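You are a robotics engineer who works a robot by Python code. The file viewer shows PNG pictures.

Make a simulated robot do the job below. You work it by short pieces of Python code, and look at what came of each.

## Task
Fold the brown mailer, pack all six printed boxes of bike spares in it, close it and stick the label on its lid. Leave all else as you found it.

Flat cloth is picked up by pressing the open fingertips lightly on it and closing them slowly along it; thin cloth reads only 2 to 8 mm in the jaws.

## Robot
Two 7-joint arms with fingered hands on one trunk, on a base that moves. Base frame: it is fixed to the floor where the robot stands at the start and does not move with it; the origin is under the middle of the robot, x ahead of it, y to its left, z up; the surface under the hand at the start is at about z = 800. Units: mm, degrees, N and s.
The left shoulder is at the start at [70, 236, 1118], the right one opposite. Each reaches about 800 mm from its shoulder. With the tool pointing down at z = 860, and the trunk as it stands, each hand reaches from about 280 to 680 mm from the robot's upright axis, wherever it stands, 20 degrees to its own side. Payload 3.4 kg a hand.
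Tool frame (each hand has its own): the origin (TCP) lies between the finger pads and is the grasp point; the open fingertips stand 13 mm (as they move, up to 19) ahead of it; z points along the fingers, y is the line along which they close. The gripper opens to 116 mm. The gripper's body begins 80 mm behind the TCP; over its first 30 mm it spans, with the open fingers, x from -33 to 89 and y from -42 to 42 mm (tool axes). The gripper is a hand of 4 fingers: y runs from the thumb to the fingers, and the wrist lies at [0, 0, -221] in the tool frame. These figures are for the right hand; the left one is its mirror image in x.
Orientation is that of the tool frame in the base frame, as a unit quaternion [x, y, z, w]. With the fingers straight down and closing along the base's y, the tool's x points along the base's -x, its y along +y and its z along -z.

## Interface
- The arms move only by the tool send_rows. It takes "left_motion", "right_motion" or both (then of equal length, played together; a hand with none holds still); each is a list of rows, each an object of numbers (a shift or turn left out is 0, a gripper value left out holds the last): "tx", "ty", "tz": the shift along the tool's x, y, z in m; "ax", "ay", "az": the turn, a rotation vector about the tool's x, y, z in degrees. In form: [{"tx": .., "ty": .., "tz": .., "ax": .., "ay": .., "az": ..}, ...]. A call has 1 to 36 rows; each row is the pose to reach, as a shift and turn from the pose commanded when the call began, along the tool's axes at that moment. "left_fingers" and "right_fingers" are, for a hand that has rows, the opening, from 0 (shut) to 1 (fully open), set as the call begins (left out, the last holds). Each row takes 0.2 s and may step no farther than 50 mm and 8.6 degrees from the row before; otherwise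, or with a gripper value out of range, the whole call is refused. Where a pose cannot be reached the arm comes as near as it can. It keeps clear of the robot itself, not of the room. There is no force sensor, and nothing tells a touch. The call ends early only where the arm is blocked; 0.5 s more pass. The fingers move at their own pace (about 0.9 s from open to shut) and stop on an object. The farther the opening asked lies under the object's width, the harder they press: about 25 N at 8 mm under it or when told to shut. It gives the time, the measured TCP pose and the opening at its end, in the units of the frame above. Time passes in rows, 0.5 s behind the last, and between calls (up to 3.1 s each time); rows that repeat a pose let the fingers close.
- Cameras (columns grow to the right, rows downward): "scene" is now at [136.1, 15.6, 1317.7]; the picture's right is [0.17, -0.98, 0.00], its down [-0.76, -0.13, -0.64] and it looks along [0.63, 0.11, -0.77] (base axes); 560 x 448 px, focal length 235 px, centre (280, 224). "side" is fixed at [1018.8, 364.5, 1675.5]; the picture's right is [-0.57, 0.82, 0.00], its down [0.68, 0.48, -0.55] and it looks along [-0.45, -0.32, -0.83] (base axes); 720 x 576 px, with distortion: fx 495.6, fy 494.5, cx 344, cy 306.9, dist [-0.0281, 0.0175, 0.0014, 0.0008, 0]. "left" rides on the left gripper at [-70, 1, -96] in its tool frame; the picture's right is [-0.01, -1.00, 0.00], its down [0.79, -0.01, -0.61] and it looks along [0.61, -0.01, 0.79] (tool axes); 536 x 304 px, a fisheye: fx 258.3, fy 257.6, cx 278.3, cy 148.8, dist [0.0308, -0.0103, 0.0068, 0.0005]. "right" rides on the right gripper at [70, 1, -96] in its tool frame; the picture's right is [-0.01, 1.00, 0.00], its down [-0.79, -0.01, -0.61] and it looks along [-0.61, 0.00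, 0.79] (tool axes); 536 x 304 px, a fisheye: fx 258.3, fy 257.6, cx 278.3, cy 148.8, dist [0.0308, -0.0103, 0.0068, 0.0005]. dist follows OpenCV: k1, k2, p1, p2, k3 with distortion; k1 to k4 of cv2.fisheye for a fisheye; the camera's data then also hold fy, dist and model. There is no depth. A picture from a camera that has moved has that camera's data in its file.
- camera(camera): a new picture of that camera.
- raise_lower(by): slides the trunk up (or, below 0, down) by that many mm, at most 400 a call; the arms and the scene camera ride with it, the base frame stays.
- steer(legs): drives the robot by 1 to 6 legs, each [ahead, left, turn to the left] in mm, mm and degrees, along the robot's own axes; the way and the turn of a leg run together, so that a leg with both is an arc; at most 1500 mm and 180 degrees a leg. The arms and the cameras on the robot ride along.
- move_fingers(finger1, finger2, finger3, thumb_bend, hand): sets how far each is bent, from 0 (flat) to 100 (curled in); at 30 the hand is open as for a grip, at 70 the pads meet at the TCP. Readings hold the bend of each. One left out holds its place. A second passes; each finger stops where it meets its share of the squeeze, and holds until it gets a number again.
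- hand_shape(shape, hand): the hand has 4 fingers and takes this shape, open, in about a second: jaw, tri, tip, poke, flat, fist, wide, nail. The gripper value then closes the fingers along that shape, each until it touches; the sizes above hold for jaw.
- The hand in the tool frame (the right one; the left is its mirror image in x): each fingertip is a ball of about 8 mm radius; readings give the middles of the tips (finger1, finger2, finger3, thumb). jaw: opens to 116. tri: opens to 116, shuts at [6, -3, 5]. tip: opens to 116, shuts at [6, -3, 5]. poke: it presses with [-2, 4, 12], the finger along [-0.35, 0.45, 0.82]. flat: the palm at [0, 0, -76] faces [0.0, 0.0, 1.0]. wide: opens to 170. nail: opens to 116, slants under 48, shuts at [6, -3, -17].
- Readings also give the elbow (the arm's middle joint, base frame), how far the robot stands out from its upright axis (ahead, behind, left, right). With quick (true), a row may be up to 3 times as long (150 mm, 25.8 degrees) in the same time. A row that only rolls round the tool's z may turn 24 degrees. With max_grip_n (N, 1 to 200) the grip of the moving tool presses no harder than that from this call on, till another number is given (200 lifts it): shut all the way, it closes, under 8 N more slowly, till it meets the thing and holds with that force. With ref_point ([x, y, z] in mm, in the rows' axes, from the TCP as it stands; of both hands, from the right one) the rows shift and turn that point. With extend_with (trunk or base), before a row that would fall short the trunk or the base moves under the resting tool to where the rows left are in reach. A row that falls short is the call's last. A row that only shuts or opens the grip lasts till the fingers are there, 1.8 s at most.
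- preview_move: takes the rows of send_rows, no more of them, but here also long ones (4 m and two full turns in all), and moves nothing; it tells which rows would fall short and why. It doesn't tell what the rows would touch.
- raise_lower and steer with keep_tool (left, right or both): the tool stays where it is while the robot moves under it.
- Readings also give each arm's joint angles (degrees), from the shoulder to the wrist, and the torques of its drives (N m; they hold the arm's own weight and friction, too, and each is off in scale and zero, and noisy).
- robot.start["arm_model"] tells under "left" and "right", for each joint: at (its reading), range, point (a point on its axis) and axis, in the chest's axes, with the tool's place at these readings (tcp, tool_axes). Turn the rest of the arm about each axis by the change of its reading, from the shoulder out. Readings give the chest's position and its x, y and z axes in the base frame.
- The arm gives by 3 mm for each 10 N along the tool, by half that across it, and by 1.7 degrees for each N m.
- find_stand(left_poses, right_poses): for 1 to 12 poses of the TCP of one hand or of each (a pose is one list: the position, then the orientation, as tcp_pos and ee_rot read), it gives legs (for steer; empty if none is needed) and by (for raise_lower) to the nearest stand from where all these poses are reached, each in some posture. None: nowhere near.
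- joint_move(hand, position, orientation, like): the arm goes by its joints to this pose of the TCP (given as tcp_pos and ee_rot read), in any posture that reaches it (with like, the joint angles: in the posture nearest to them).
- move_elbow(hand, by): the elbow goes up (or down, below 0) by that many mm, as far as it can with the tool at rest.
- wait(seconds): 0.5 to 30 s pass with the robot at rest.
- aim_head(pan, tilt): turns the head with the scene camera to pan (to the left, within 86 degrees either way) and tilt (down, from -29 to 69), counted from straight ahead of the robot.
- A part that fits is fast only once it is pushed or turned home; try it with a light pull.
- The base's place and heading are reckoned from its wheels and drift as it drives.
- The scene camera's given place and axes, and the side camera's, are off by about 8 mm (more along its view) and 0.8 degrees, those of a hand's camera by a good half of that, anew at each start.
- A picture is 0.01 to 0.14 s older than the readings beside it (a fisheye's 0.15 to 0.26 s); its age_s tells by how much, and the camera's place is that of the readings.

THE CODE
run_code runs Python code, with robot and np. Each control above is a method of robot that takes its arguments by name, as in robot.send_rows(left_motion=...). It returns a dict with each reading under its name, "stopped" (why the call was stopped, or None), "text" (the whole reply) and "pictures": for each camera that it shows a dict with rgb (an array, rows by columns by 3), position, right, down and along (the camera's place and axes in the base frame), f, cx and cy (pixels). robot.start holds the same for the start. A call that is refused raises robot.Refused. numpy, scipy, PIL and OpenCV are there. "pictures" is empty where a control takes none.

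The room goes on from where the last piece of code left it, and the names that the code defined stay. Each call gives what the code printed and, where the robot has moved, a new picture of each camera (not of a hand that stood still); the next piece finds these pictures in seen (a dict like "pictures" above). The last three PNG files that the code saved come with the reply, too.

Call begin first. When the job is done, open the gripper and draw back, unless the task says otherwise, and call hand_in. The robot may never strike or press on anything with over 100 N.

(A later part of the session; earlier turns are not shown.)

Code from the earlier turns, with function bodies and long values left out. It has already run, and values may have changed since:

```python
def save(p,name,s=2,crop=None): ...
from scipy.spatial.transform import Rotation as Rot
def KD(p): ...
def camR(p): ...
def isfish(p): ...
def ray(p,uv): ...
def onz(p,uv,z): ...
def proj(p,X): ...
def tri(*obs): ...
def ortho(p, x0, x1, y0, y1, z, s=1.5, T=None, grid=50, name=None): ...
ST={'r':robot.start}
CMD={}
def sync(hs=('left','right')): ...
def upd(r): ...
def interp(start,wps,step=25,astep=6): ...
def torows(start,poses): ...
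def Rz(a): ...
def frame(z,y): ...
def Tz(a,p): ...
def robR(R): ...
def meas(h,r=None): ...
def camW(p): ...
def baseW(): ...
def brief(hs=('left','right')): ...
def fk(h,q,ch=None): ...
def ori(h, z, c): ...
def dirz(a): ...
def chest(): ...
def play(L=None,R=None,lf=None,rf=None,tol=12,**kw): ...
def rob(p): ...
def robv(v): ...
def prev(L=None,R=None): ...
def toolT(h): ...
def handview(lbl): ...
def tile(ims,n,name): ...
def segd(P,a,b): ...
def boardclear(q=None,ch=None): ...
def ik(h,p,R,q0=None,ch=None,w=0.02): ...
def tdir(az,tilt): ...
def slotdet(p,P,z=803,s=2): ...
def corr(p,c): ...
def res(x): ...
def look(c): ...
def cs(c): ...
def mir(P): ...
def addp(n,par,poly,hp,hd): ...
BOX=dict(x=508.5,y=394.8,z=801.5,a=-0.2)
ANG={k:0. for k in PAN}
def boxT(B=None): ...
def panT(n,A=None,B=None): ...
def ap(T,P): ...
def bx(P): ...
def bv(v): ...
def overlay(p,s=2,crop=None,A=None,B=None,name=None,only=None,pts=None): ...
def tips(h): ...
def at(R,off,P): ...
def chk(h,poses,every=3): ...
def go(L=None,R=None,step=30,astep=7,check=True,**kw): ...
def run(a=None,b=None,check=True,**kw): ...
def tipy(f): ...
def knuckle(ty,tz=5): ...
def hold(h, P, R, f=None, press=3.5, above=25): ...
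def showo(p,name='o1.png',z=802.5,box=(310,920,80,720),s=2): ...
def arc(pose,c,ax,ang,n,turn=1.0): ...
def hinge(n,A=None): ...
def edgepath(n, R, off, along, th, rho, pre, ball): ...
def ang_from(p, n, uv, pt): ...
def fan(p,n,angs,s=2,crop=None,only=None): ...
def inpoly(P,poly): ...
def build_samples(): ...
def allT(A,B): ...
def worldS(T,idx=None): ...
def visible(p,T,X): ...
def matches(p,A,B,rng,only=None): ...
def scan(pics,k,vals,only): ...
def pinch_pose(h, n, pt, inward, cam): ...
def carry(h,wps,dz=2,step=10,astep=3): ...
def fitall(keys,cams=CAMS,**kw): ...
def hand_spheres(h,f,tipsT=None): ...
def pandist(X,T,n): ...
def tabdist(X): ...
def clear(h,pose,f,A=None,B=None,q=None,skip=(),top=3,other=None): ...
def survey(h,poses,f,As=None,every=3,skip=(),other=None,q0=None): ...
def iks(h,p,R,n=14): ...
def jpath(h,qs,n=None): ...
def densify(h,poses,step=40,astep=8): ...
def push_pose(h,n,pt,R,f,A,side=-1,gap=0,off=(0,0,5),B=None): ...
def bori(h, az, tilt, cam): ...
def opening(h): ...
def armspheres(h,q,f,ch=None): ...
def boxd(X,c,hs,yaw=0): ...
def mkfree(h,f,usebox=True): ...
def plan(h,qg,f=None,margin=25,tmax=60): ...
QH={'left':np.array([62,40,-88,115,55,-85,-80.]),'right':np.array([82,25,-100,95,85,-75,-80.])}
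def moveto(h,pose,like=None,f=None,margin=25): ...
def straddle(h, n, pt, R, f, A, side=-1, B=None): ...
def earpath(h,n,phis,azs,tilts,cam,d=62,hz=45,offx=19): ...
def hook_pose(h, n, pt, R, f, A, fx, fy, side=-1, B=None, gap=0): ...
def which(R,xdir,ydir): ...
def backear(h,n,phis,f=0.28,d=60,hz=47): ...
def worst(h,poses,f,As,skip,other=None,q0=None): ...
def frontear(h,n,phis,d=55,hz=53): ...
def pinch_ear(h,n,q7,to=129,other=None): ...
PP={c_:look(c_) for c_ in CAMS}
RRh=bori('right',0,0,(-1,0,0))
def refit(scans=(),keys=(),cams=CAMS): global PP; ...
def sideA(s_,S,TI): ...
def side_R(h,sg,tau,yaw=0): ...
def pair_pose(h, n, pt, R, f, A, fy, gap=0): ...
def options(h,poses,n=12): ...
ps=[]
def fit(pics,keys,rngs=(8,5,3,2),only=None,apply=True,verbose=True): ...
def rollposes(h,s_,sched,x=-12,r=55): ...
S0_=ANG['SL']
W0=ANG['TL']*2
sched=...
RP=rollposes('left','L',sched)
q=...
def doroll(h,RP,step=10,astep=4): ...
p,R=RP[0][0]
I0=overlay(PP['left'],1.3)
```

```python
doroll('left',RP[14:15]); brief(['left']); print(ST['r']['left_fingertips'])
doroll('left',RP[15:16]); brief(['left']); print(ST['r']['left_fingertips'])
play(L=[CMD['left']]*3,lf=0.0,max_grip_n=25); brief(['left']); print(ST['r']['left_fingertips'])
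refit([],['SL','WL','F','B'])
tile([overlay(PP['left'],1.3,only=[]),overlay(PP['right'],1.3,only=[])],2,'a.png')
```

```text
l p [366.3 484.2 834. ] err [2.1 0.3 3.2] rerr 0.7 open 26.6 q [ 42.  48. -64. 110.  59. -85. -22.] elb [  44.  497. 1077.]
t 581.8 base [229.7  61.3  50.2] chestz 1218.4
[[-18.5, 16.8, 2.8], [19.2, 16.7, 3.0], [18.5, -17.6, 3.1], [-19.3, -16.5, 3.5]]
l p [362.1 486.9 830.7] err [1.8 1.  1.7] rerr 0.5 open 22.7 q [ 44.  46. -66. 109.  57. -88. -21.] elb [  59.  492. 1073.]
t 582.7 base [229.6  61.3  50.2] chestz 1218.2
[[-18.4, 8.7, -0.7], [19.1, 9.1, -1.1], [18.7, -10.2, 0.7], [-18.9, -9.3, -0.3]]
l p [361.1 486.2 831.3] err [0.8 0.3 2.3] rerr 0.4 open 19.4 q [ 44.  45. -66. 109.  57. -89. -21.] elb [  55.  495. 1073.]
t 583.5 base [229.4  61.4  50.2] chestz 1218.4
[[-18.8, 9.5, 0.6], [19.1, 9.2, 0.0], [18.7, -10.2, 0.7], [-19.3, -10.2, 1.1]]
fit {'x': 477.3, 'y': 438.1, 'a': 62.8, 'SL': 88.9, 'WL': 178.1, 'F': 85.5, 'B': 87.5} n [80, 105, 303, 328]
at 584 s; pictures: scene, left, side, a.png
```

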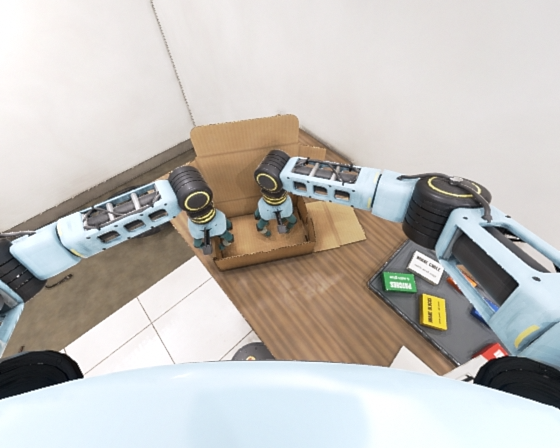

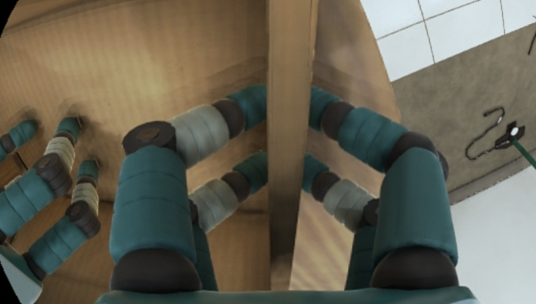

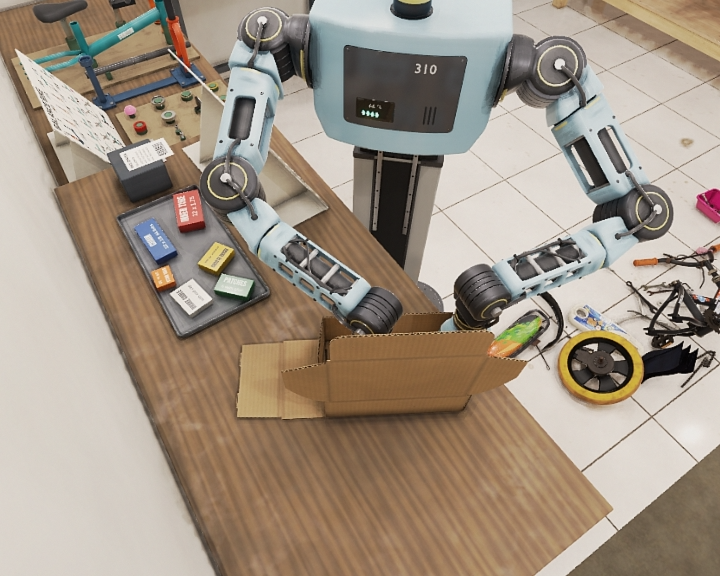

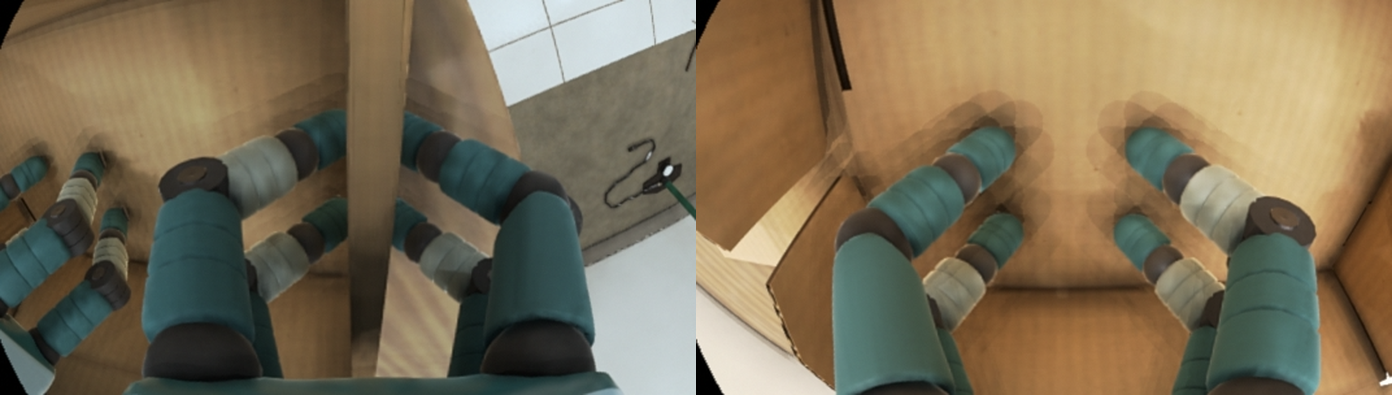

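```python
play(L=[CMD['left']]*3,lf=0.2); print(ST['r']['left_fingertips'],ST['r']['left_opening']); I0=overlay(look('left'),1.3,only=[])
play(L=[CMD['left']]*3,lf=0.45); print(ST['r']['left_fingertips']); I1=overlay(look('left'),1.3,only=[])
refit([],['SL','WL','F','B'])
tile([I0,I1],2,'a.png')
```

```text
[[-19.6, 11.9, 0.4], [19.1, 12.1, 1.4], [18.7, -12.5, 1.7], [-19.4, -12.3, 1.0]] 22.6
[[-19.3, 33.7, 5.4], [18.8, 35.0, 5.0], [19.0, -34.5, 4.4], [-18.9, -34.6, 4.4]]
fit {'x': 477.1, 'y': 439.0, 'a': 62.8, 'SL': 88.9, 'WL': 179.0, 'F': 86.4, 'B': 87.6} n [70, 113, 296, 331]
at 586 s; pictures: scene, left, side, a.png
```

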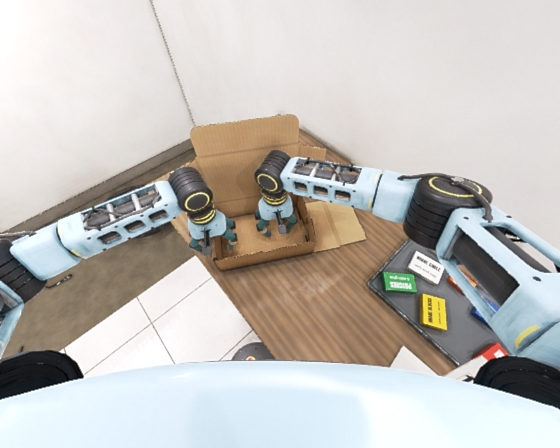

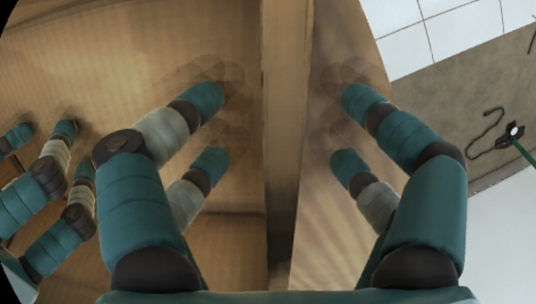

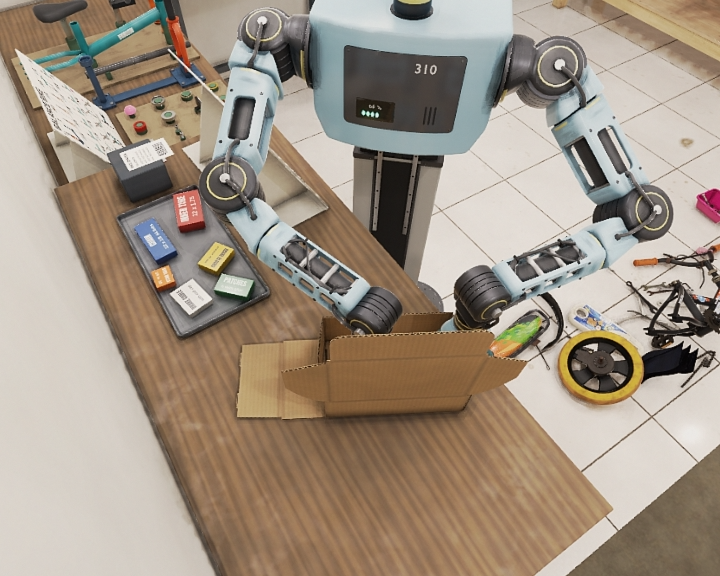

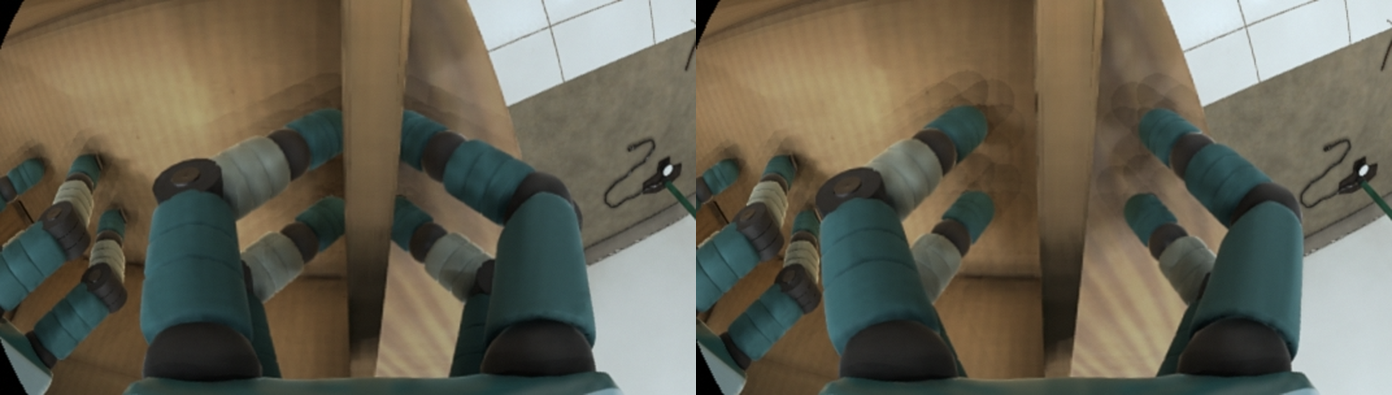

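```python
ANG.update(SL=89.5,TL=90,IL=90,eFL=90,eBL=90)
go(L=[(CMD['left'][0]+[0,0,75],CMD['left'][1])])
def pass1(h,s_,tau0=52,S0=0,x=-15):
    sg=1 if s_=='L' else -1
    Ss=np.r_[np.arange(S0,90,5.),90,90]; TIs=np.r_[np.interp(Ss[:-2],[0,40,90],[0,18,25]),30,42]
    As=[sideA(s_,a,b) for a,b in zip(Ss,TIs)]; ps=[]
    for A,a,b in zip(As,Ss,TIs):
        R=side_R(h,sg,np.interp(a+b,[0,60,132],[tau0,42,20]),0); fy=np.sign(R.apply([0,1,0])@bv([0,sg,-1]))
        ps.append(pair_pose(h,'I'+s_,(x,sg*267),R,0.4,A,fy))
    return ps,As
B_keep=dict(BOX)
for cand in ((440,460,50),(440,440,45)):
    BOX.update(x=cand[0],y=cand[1],a=cand[2]); ps,As=pass1('right','R',S0=8)
    pre=(ps[0][0]+bv([0,-45,0]),ps[0][1]); print(cand,pre[0].round(0),clear('right',pre,0.4,As[0]))
    q,e1,e2=ik('right',*pre,QH['right']); print(q.round(0),e1,boardclear(q),mkfree('right',.4,False)(q))
    worst('right',ps,0.4,As,[('IR','tip','dist')],q0=q)
    RP=rollposes('right','R',[(47,3,62,.62)]+sched[1:]); worst('right',[r_[0] for r_ in RP],0.3,[r_[2] for r_ in RP],[('IR','tip','dist'),('SR','tip','dist')],q0=q)
BOX.update(B_keep)
```

```text
(440, 460, 50) [657. 258. 840.] [(5, 'table', 'tip'), (19, 'IR', 'tip'), (67, 'TR', 'tip')]
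[ 54.  65. -87.  90. 134. -51. -97.] 0.00507732070580889 68.04261994234209 5.286028492122796
ikerr 0.0 [ 87.  26. -98. 102.  91. -62. -16.] [('table', (5, 'tip', 0)), ('IR', (16, 'prox', 0)), ('TR', (40, 'tip', 0)), ('SR', (44, 'tip', 0)), ('eFR', (54, 'tip', 14))]
ikerr 0.0 [  88.   17. -118.   92.   88.  -58.  -15.] [('eFR', (-8, 'tip', 10)), ('eBR', (-8, 'tip', 10)), ('TR', (-1, 'tip', 6)), ('table', (17, 'tip', 14)), ('base', (17, 'tip', 12))]
(440, 440, 45) [639. 220. 840.] [(5, 'table', 'tip'), (19, 'IR', 'tip'), (67, 'TR', 'tip')]
[ 56.  75. -95. 102. 138. -41. -99.] 0.006605881065046091 77.57553061980079 -19.09821056628033
ikerr 0.0 [  89.   30. -100.  110.   88.  -60.   -6.] [('table', (5, 'tip', 0)), ('IR', (16, 'prox', 0)), ('TR', (40, 'tip', 0)), ('SR', (44, 'tip', 0)), ('eFR', (54, 'tip', 14))]
ikerr 0.0 [ 102.   12. -134.  100.   97.  -44.   -4.] [('eFR', (-8, 'tip', 10)), ('eBR', (-8, 'tip', 10)), ('TR', (-1, 'tip', 6)), ('table', (17, 'tip', 14)), ('base', (17, 'tip', 12))]
at 587 s; pictures: scene, left, side
```

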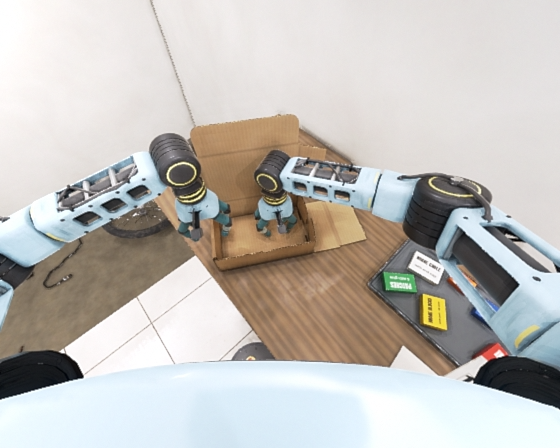

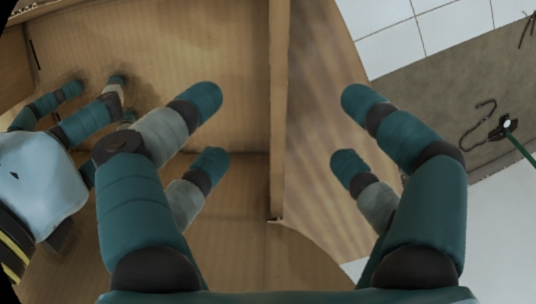

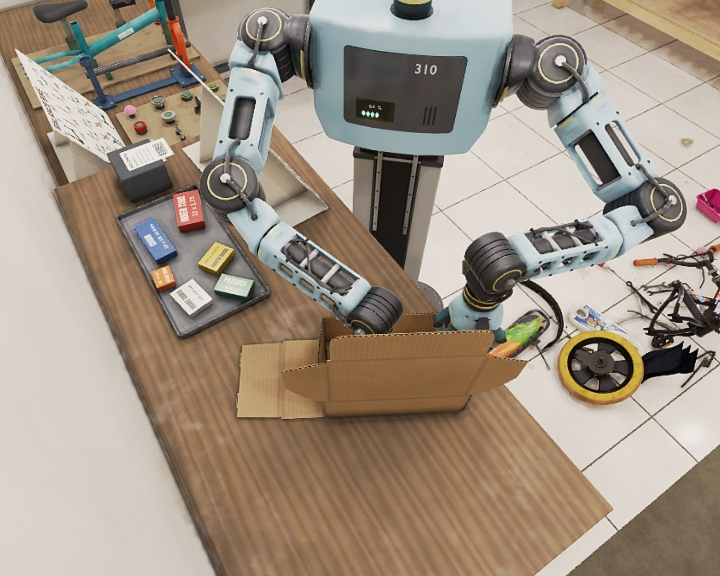

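```python
go(R=[(CMD['right'][0]+[0,0,30],RRh),(bx([-10,-60,150]),RRh),(bx([-30,-230,170]),bori('right',90,15,(-1,0,0)))])
P,R=pinch_pose('left','F',(-81-55,35),(1,0),(0,1))
moveto('left',(P+[0,0,70],R),f=0.4)
refit([('F',70,100,['F'])],['B','eFR','eBR','SL','WL'])
P,R=pinch_pose('left','F',(-81-55,35),(1,0),(0,1))
go(L=[(P,R)],step=15); play(L=[CMD['left']]*2,lf=0,max_grip_n=25); print(ST['r']['left_fingertips'])
carry('left',[(455,460,58),(440,460,50)]); brief(['left'])
PP=fitall(['x','y','a','F','B'],rngs=(10,8,5,3,2))
tile([overlay(PP['right'],1.3),overlay(PP['scene'],2.5,(120,120,380,280))],2,'a.png')
```

```text
scan [('F', 86.0)]
fit {'x': 477.8, 'y': 437.1, 'a': 62.7, 'F': 87.7, 'B': 87.2, 'eFR': 85.2, 'eBR': 85.2, 'SL': 88.2, 'WL': 179.7} n [104, 341, 334, 378]
[[-19.3, 6.7, 3.4], [18.6, 4.9, 3.7], [20.1, -6.5, 1.4], [-18.6, -6.7, 4.4]]
l p [359.2 418.2 857.2] err [-0.6 -0.6  0.7] rerr 0.2 open 1.4 q [  58.   47.  -84.  122.   60.  -86. -105.] elb [  65.  513. 1115.]
t 602.7 base [229.5  61.4  50.2] chestz 1219.6
fit {'x': 438.4, 'y': 465.0, 'a': 52.6, 'F': 88.9, 'B': 86.3} n [119, 298, 290, 347]
at 603 s; pictures: scene, right, left, side, a.png
```

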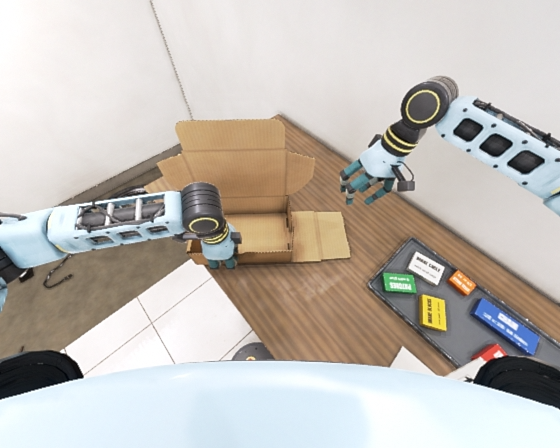

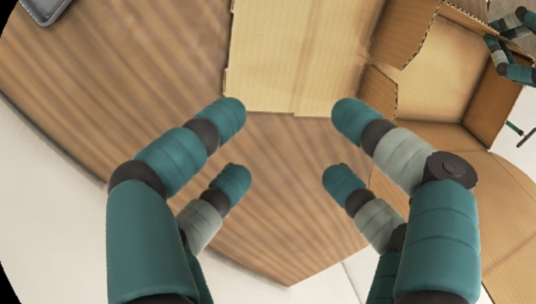

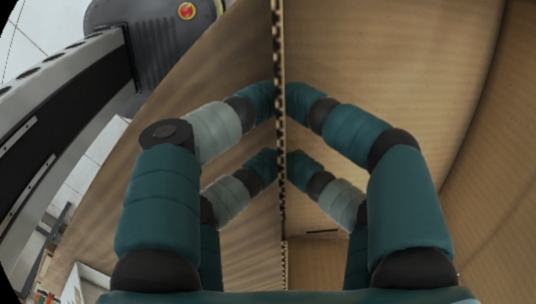

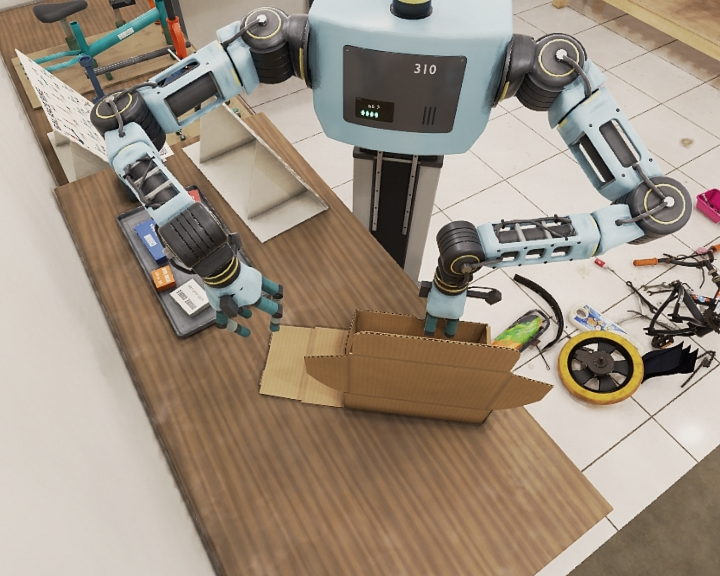

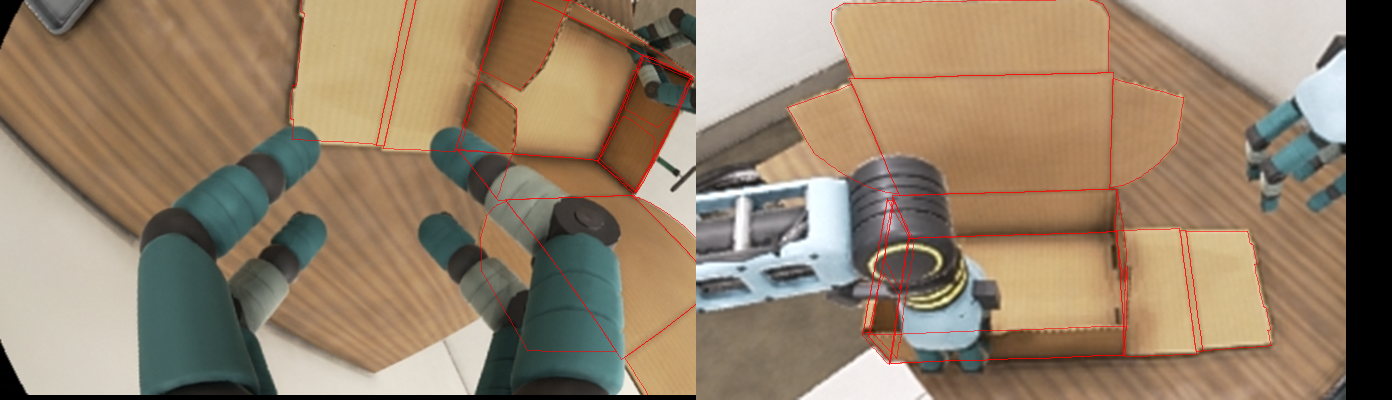

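```python
ps,As=pass1('right','R',S0=8)
pre=(ps[0][0]+bv([0,-48,0]),ps[0][1])
moveto('right',(pre[0]+[0,0,50],pre[1]),like=[54,65,-87,90,134,-51,-97],f=0.4); go(R=[pre],step=15); brief(['right'])
Ltilt0=CMD['left']; ct=bx([0,129,-1]); axt=bv([-1,0,0])
run(a=arc(CMD['left'],ct,axt,6,6)); brief(['left'])
p=look('right'); T=allT(ANG,BOX); Q=Rot.from_rotvec(axt*np.radians(6))
E=ap(T['IR'],[[x,-289,0] for x in (-76,-50,-25,0,25,50,76)])
overlay(p,2,only=['IR','SR'],pts=Q.apply(E-ct)+ct,name='a.png')
```

```text
r p [666.  271.9 839.9] err [-1.   0.6 -0. ] rerr 0.3 open 45.8 q [ 42.  60. -68.  85. 124. -60. -95.] elb [ 702.  -93. 1106.]
t 607.6 base [229.5  61.4  50.2] chestz 1218.3
l p [353.9 423.1 866.3] err [-0.7  0.4  0.3] rerr 0.2 open 1.5 q [  57.   53.  -82.  126.   63.  -80. -108.] elb [  37.  514. 1116.]
t 609.1 base [229.5  61.4  50.2] chestz 1218.3
at 609 s; pictures: scene, right, left, side, a.png
```

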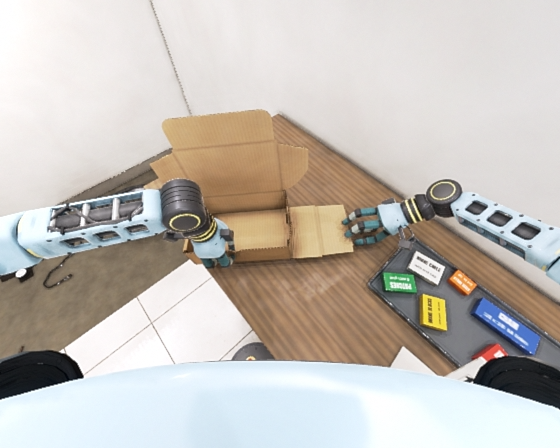

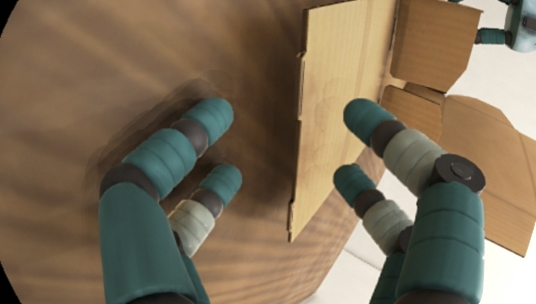

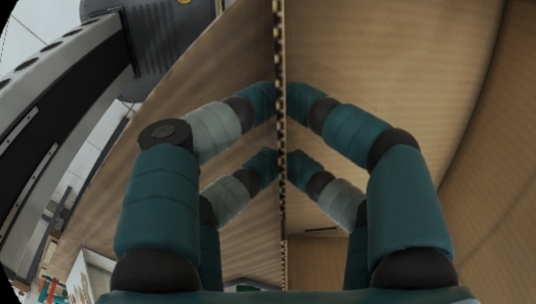

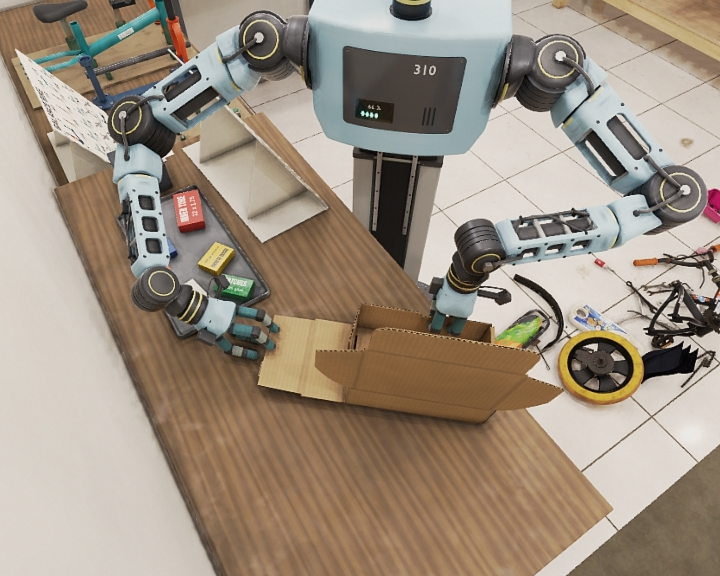

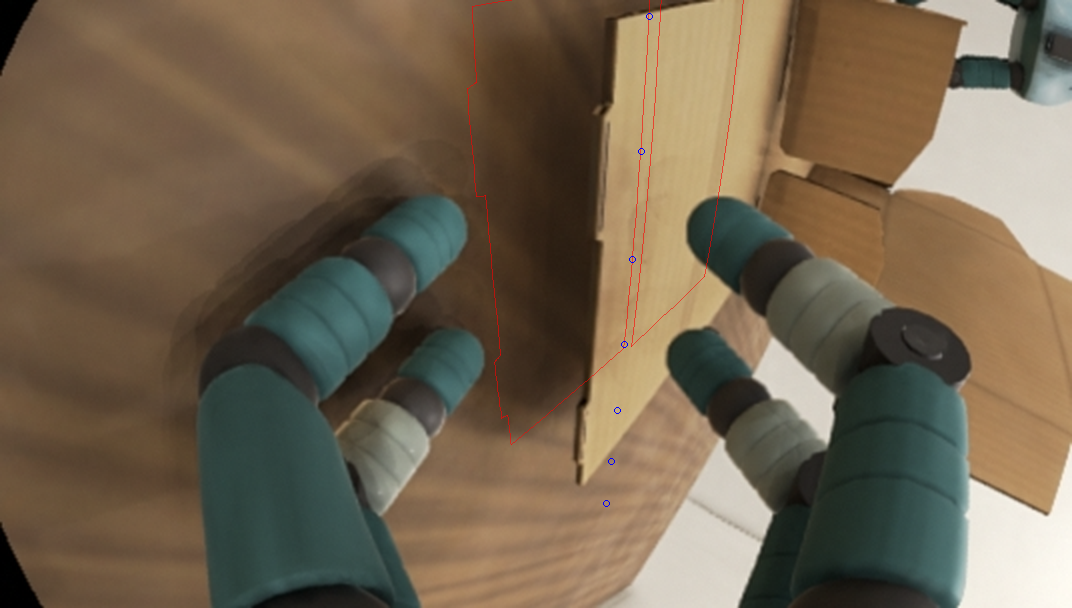

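```python
go(R=[ps[0]],step=12)
run(a=arc(CMD['left'],ct,axt,-6,6)); ANG.update({k:As[0][k] for k in ('SR','TR','IR')})
play(L=[CMD['left']]*2,lf=0.4); go(L=[(CMD['left'][0]+[0,0,65],CMD['left'][1])])
PP=fitall(['x','y','a','F','B','SR'])
RLh=bori('left',0,0,(-1,0,0)); hpL=bx([18,48,0])
moveto('left',(hpL+[0,0,125],RLh),like=QH['left'],f=0.3); hold('left',hpL,RLh,press=5); brief()
refit([],['F','B','SR','WR'])
tile([overlay(PP['right'],1.3),overlay(PP['scene'],2.5,(140,110,400,280))],2,'a.png')
```

```text
fit {'x': 438.8, 'y': 464.8, 'a': 52.6, 'F': 87.6, 'B': 87.5, 'SR': 9.3} n [160, 191, 290, 322]
l p [411.3 508.8 816.2] err [-0.2  0.5  5.7] rerr 0.2 open 35.2 q [ 54.  37. -75.  93.  61. -84. -33.] elb [ 110.  504. 1083.]
r p [627.9 299.3 842.1] err [-0.9 -1.2  2.2] rerr 0.2 open 46.2 q [ 43.  56. -69.  89. 119. -55. -87.] elb [ 698.  -79. 1097.]
t 622.0 base [229.5  61.4  50.2] chestz 1217.4
fit {'x': 439.2, 'y': 465.5, 'a': 52.6, 'F': 86.3, 'B': 87.6, 'SR': 8.7, 'WR': 5.5} n [79, 180, 279, 381]
at 622 s; pictures: scene, right, left, side, a.png
```

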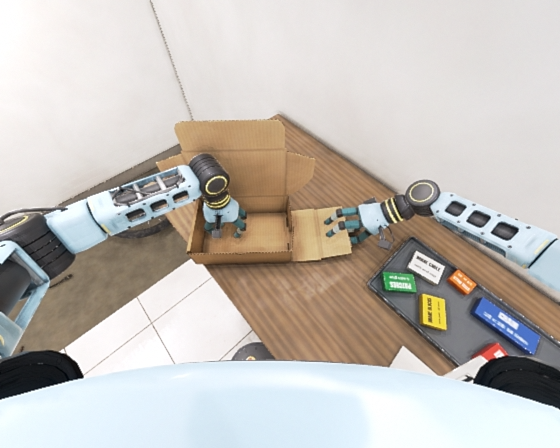

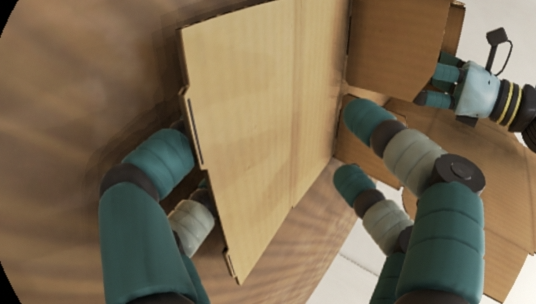

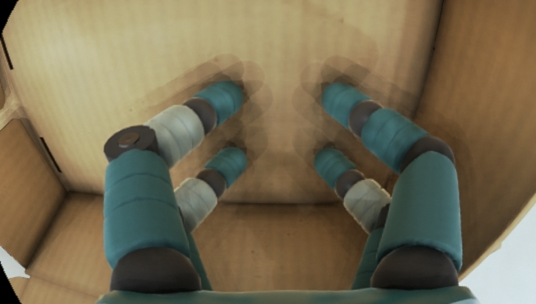

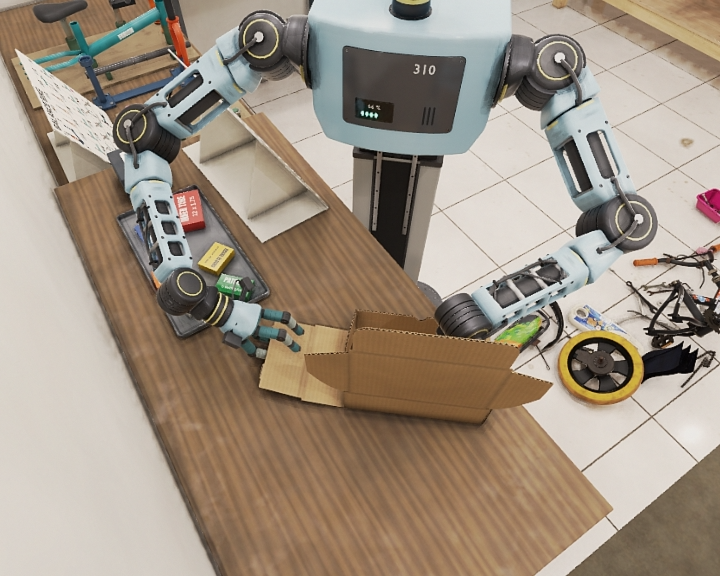

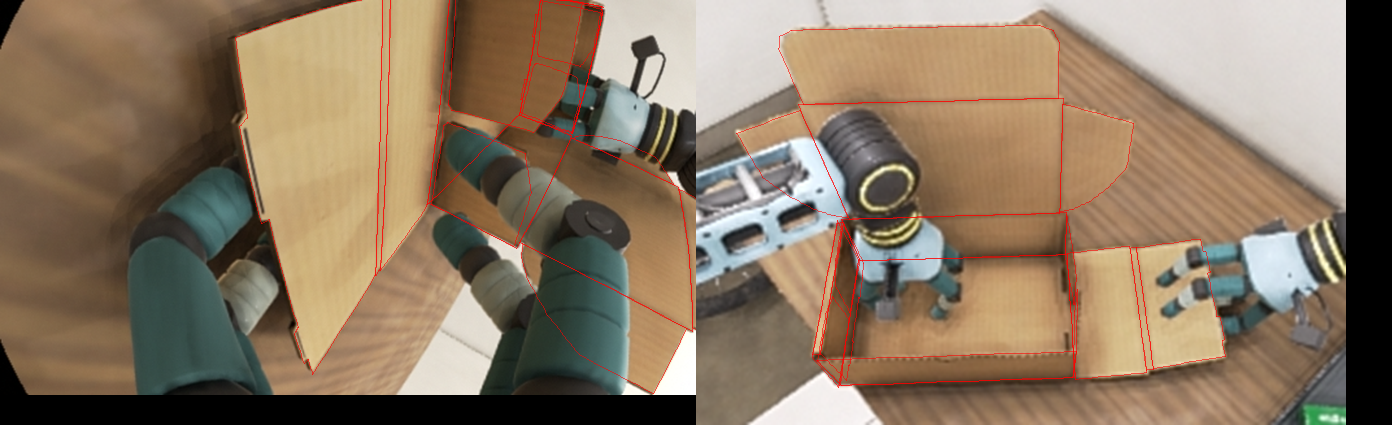

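```python
ps,As=pass1('right','R',S0=8)
run(b=ps[1:]); ANG.update({k:As[-1][k] for k in ('SR','TR','IR')}); ANG['eFR']=ANG['eBR']=90; brief(['right'])
refit([],['SR','WR','F','B']); I0=overlay(PP['right'],1.3)
run(b=ps[::-1][1:13]); p,R=CMD['right']
go(R=[(p+bv([0,-35,15]),R),(p+bv([0,-70,45]),R)]); ANG.update(SR=48,TR=1,IR=1,eFR=85,eBR=85)
refit([('SR',30,80,['SR','IR'])],['WR','F'])
sched=[(ANG['SR'],ANG['TR']*2,62,.62),(60,8,62,.62),(70,16,61,.62)]+sched[3:]
RP=rollposes('right','R',sched); q=np.array(ST['r']['right_joint angles'],float)
p,R=RP[0][0]; print(clear('right',(p+bv([0,-45,0]),R),.62), clear('right',CMD['right'],.62))
for (pose,f,A),sc in list(zip(RP,sched))[::3]:
    q,e1,e2=ik('right',*pose,q); print(sc[:3],'e%.0f'%e1,q.round(0),clear('right',pose,f,A,q=q,skip=[('IR','tip','dist'),('SR','tip')],other=(CMD['left'],.3)))
tile([I0,overlay(PP['right'],1.3)],2,'a.png')
```

```text
r p [484.  412.8 948.5] err [-0.4  0.8  0.8] rerr 0.2 open 47.7 q [ 75.  25. -83.  99.  83. -74. -20.] elb [ 686.   96. 1151.]
t 626.2 base [229.6  61.3  50.2] chestz 1216.6
fit {'x': 439.2, 'y': 465.3, 'a': 52.7, 'SR': 92.6, 'WR': 32.9, 'F': 86.0, 'B': 87.5} n [106, 107, 240, 285]
scan [('SR', 58.0)]
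fit {'x': 438.5, 'y': 466.1, 'a': 52.2, 'SR': 54.8, 'WR': 6.9, 'F': 86.5} n [105, 164, 305, 436]
[(30, 'table', 'tip'), (40, 'IR', 'tip'), (52, 'wall', 'wrist')] [(51, 'IR', 'tip'), (84, 'wall', 'wrist'), (94, 'flR', 'tip')]
(54.781851103883135, 6.949250977972147, 62) e0 [ 37.  55. -61.  87. 129. -59. -94.] [(30, 'IR', 'prox'), (30, 'table', 'tip'), (46, 'TR', 'tip')]
(80, 24, 60) e0 [ 43.  50. -65.  96. 120. -51. -78.] [(32, 'TR', 'tip'), (39, 'eBR', 'tip'), (41, 'eFR', 'tip')]
(90, 60, 47) e0 [ 52.  43. -74.  99.  98. -50. -54.] [(6, 'eBR', 'tip'), (6, 'eFR', 'tip'), (17, 'SR', 'dist')]
(90, 105, 32) e0 [ 58.  35. -81.  96.  83. -57. -38.] [(6, 'eBR', 'tip'), (6, 'eFR', 'tip'), (15, 'SR', 'dist')]
(90, 148, 14) e0 [ 64.  25. -88.  92.  73. -69. -26.] [(3, 'eBR', 'tip'), (3, 'eFR', 'tip'), (11, 'SR', 'dist')]
(90, 180, 0) e0 [ 68.  18. -93.  86.  70. -79. -21.] [(3, 'eBR', 'tip'), (3, 'eFR', 'tip'), (10, 'SR', 'dist')]
at 632 s; pictures: scene, right, side, a.png
```

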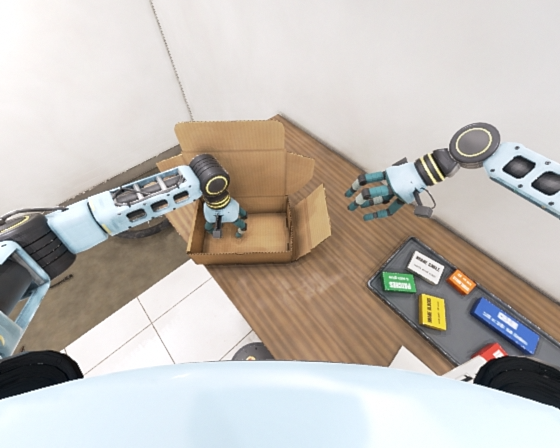

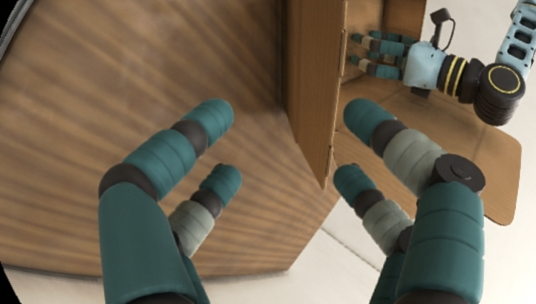

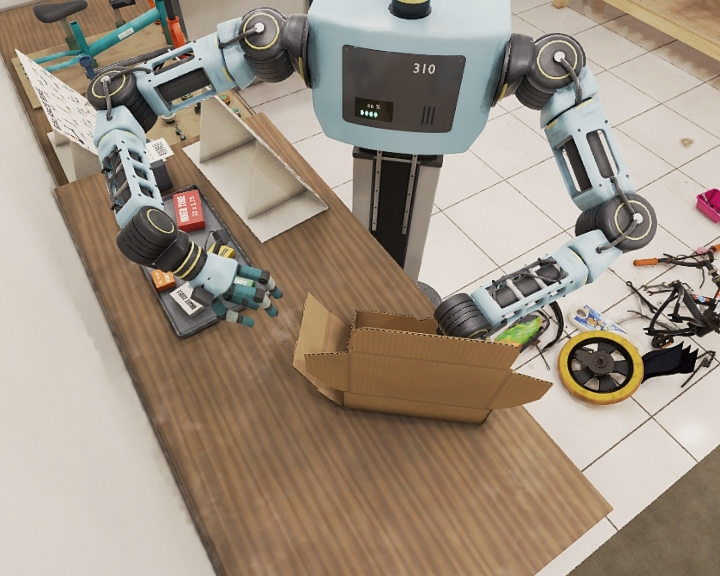

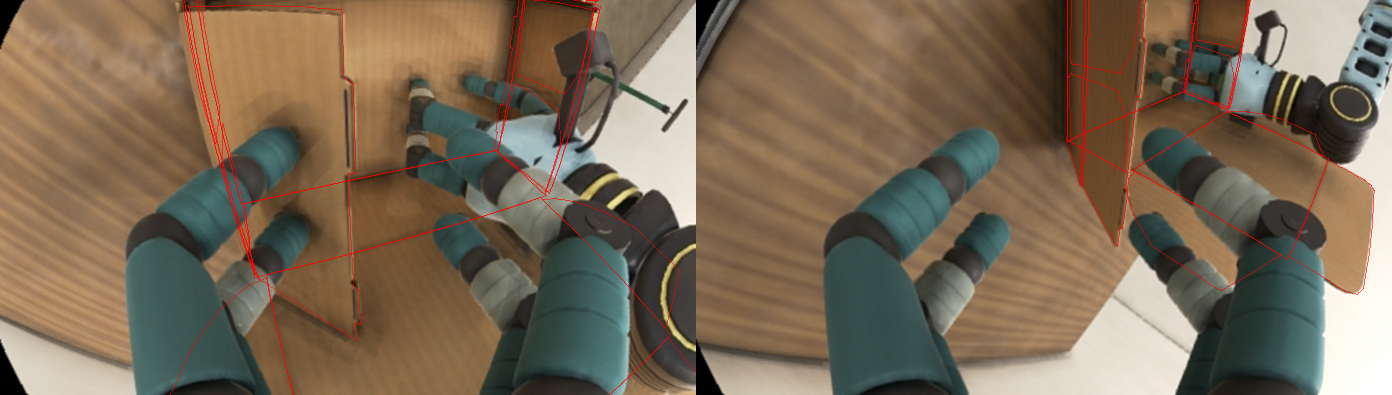

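```python
p,R=RP[0][0]
play(R=[CMD['right']]*2,rf=0.62,max_grip_n=25)
go(R=[(p+bv([0,-45,0]),R),(p+bv([0,-12,0]),R)],step=15)
doroll('right',RP[:9]); refit([],['SR','WR','F','B']); I0=overlay(PP['right'],1.3)
assert abs(ANG['SR']-90)<5 and abs(ANG['TR']*2-90)<12
doroll('right',RP[9:14]); brief(['right']); refit([],['SR','WR','F','B']); print(ST['r']['right_fingertips'])
tile([I0,overlay(PP['right'],1.3)],2,'a.png')
```

```text
fit {'x': 439.4, 'y': 465.1, 'a': 52.6, 'SR': 91.0, 'WR': 88.1, 'F': 86.9, 'B': 87.5} n [113, 118, 245, 324]
r p [522.  386.6 836.7] err [-0.9  1.2  3.1] rerr 0.5 open 26.7 q [ 73.  23. -99.  91.  77. -68. -21.] elb [ 678.  103. 1142.]
t 647.4 base [229.5  61.4  50.2] chestz 1217.9
fit {'x': 437.0, 'y': 467.0, 'a': 52.5, 'SR': 87.0, 'WR': 162.4, 'F': 86.9, 'B': 87.6} n [62, 82, 241, 277]
[[19.3, 18.0, 2.9], [-18.8, 18.6, 2.2], [-19.2, -19.5, 3.8], [18.3, -20.3, 4.8]]
at 647 s; pictures: scene, right, left, side, a.png
```

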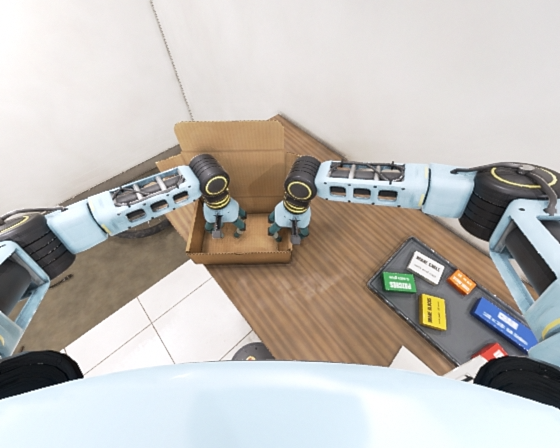

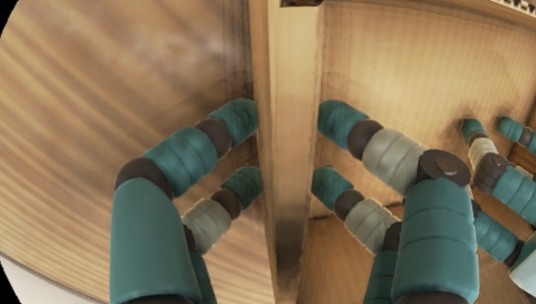

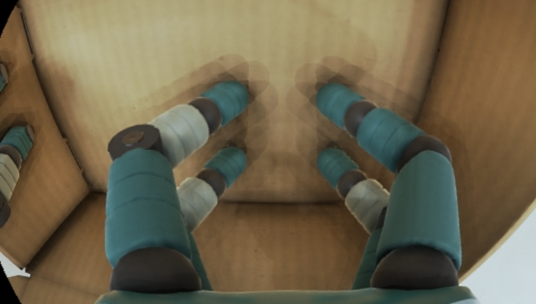

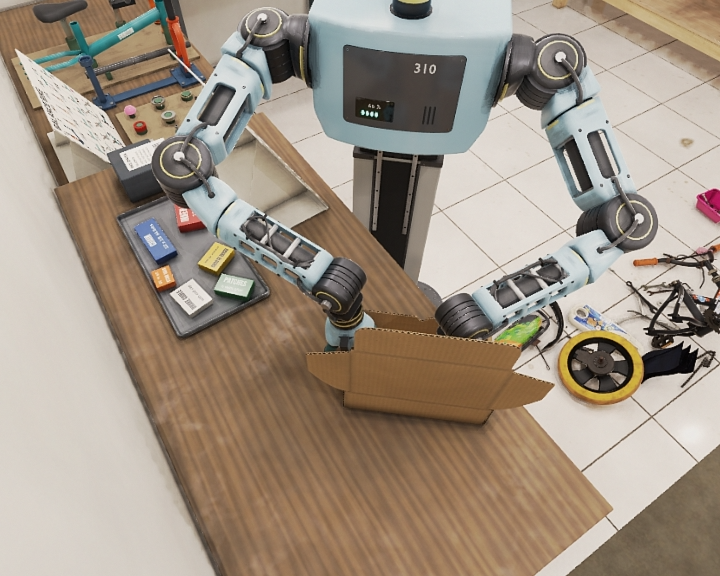

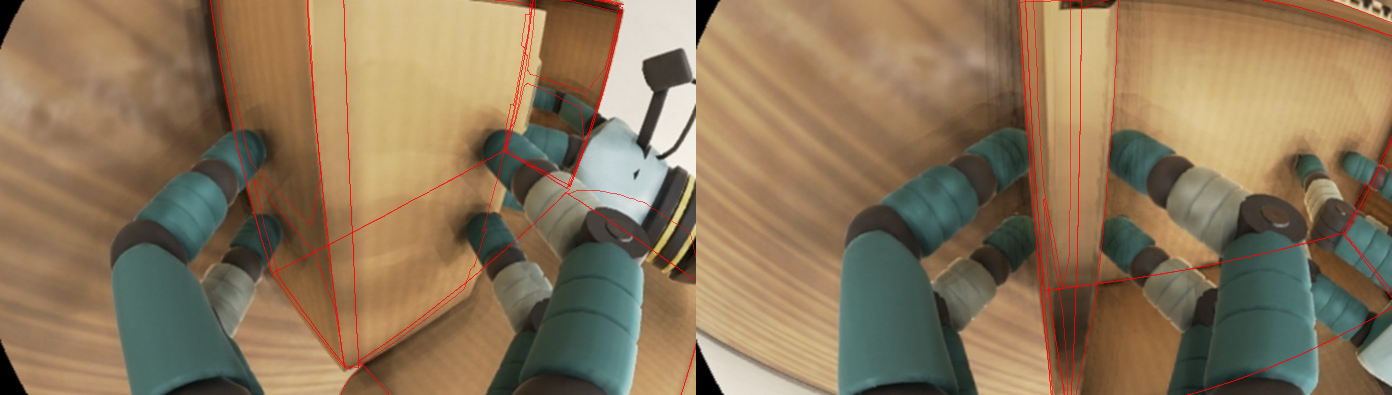

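```python
import inspect
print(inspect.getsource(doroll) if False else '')
print(BOX, ANG)
print(len(RP))
doroll('right',RP[14:15]); doroll('right',RP[15:16])
r=play(R=[CMD['right']]*3,lf=None,rf=0.0,max_grip_n=25)
print(tips('right'), opening('right'))
brief()
```

```text
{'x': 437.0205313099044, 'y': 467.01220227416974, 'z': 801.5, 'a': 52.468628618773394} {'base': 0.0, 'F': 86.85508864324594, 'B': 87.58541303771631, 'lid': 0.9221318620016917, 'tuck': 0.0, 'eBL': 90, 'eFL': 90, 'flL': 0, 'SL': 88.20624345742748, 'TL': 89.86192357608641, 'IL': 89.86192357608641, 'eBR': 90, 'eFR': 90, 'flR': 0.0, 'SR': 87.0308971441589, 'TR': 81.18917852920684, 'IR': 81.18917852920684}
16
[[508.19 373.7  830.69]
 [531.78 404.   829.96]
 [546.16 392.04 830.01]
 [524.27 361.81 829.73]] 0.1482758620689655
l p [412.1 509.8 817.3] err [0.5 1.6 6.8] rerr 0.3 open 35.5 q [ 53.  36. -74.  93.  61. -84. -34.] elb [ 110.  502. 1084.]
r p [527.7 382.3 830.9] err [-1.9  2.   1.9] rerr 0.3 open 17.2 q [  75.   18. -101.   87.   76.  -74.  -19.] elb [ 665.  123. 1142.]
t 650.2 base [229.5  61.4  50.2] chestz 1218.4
at 650 s; pictures: scene, right, left, side
```

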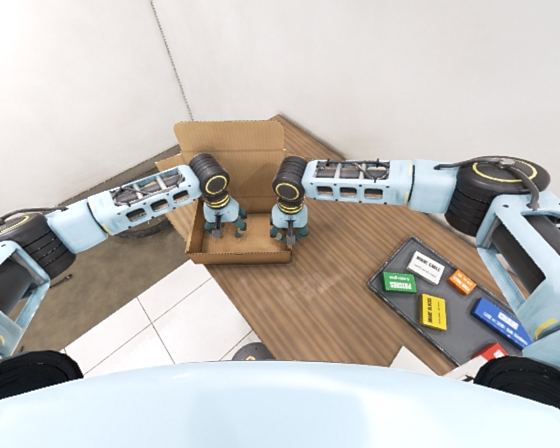

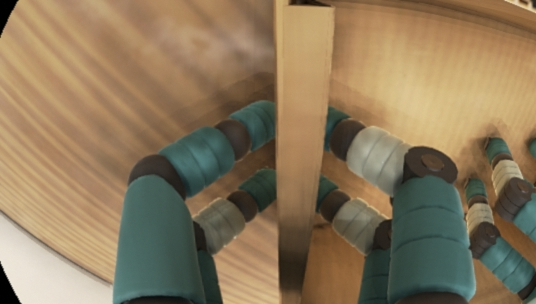

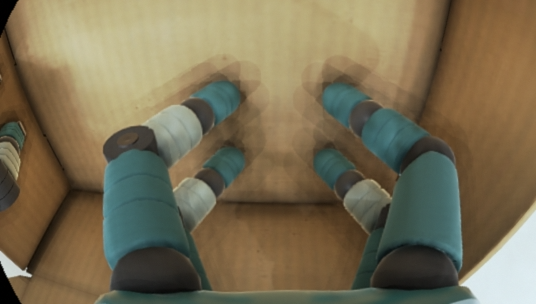

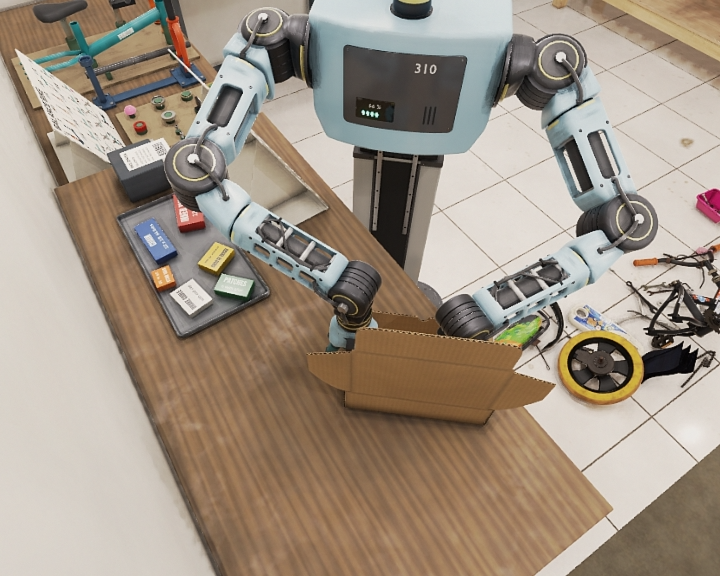

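```python
r=play(R=[CMD['right']]*3,rf=0.2)
a=look('right')
r=play(R=[CMD['right']]*3,rf=0.45)
print(tips('right'), opening('right'))
ANG.update(SR=89.5,TR=90,IR=90,eFR=90,eBR=90)
brief()
```

```text
[[490.08 387.55 823.95]
 [513.78 417.13 823.08]
 [566.96 375.89 823.45]
 [543.49 346.76 823.71]] 0.446551724137931
l p [412.4 509.6 817.3] err [0.8 1.4 6.8] rerr 0.1 open 35.2 q [ 53.  37. -74.  93.  61. -84. -34.] elb [ 110.  503. 1081.]
r p [528.7 381.7 828.8] err [-0.9  1.4 -0.2] rerr 0.3 open 51.8 q [  75.   18. -101.   87.   76.  -74.  -19.] elb [ 663.  126. 1139.]
t 653.1 base [229.5  61.4  50.2] chestz 1219.6
at 653 s; pictures: scene, right, side
```

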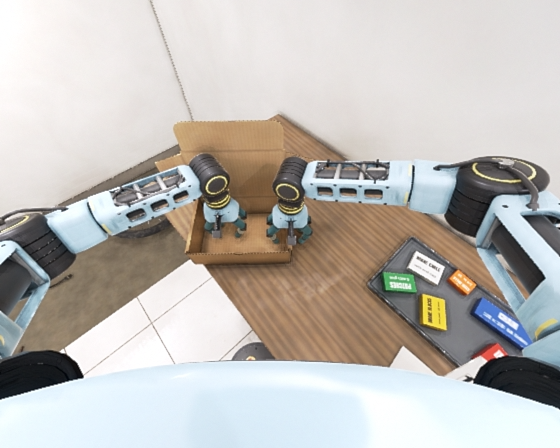

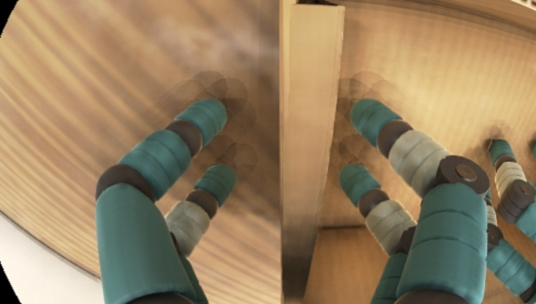

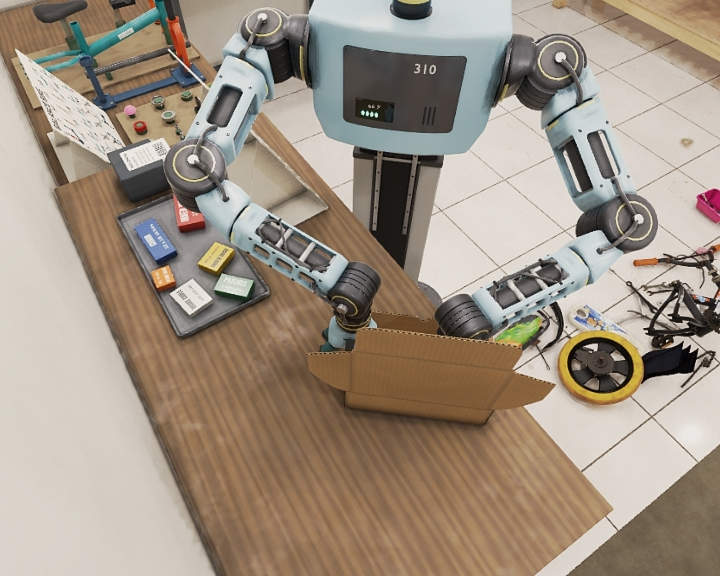

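```python
p,R=CMD['right']
go(R=[(p+np.array([0,0,85.]),R)])
pl,Rl=CMD['left']
go(L=[(pl+np.array([0,0,100.]),Rl)])
brief()
print(CMD)
```

```text
l p [411.3 508.2 909.5] err [-0.3 -0.  -1. ] rerr 0.1 open 33.9 q [ 61.  40. -70. 102.  69. -95. -30.] elb [ 104.  516. 1116.]
r p [529.3 382.5 913.9] err [-0.3  2.2 -0.1] rerr 0.3 open 51.9 q [ 83.  21. -96.  95.  83. -82. -17.] elb [ 681.  115. 1184.]
t 656.5 base [229.5  61.4  50.2] chestz 1216.0
{'left': (array([411.58, 508.21, 910.5 ]), Rotation.from_matrix(array([[ 0.61,  0.79,  0.  ],
                            [ 0.79, -0.61, -0.  ],
                            [-0.  ,  0.  , -1.  ]]))), 'right': (array([529.58, 380.29, 914.  ]), Rotation.from_matrix(array([[-0.61, -0.79,  0.  ],
                            [-0.79,  0.61,  0.  ],
                            [-0.  , -0.  , -1.  ]])))}
at 656 s; pictures: scene, right, left, side
```

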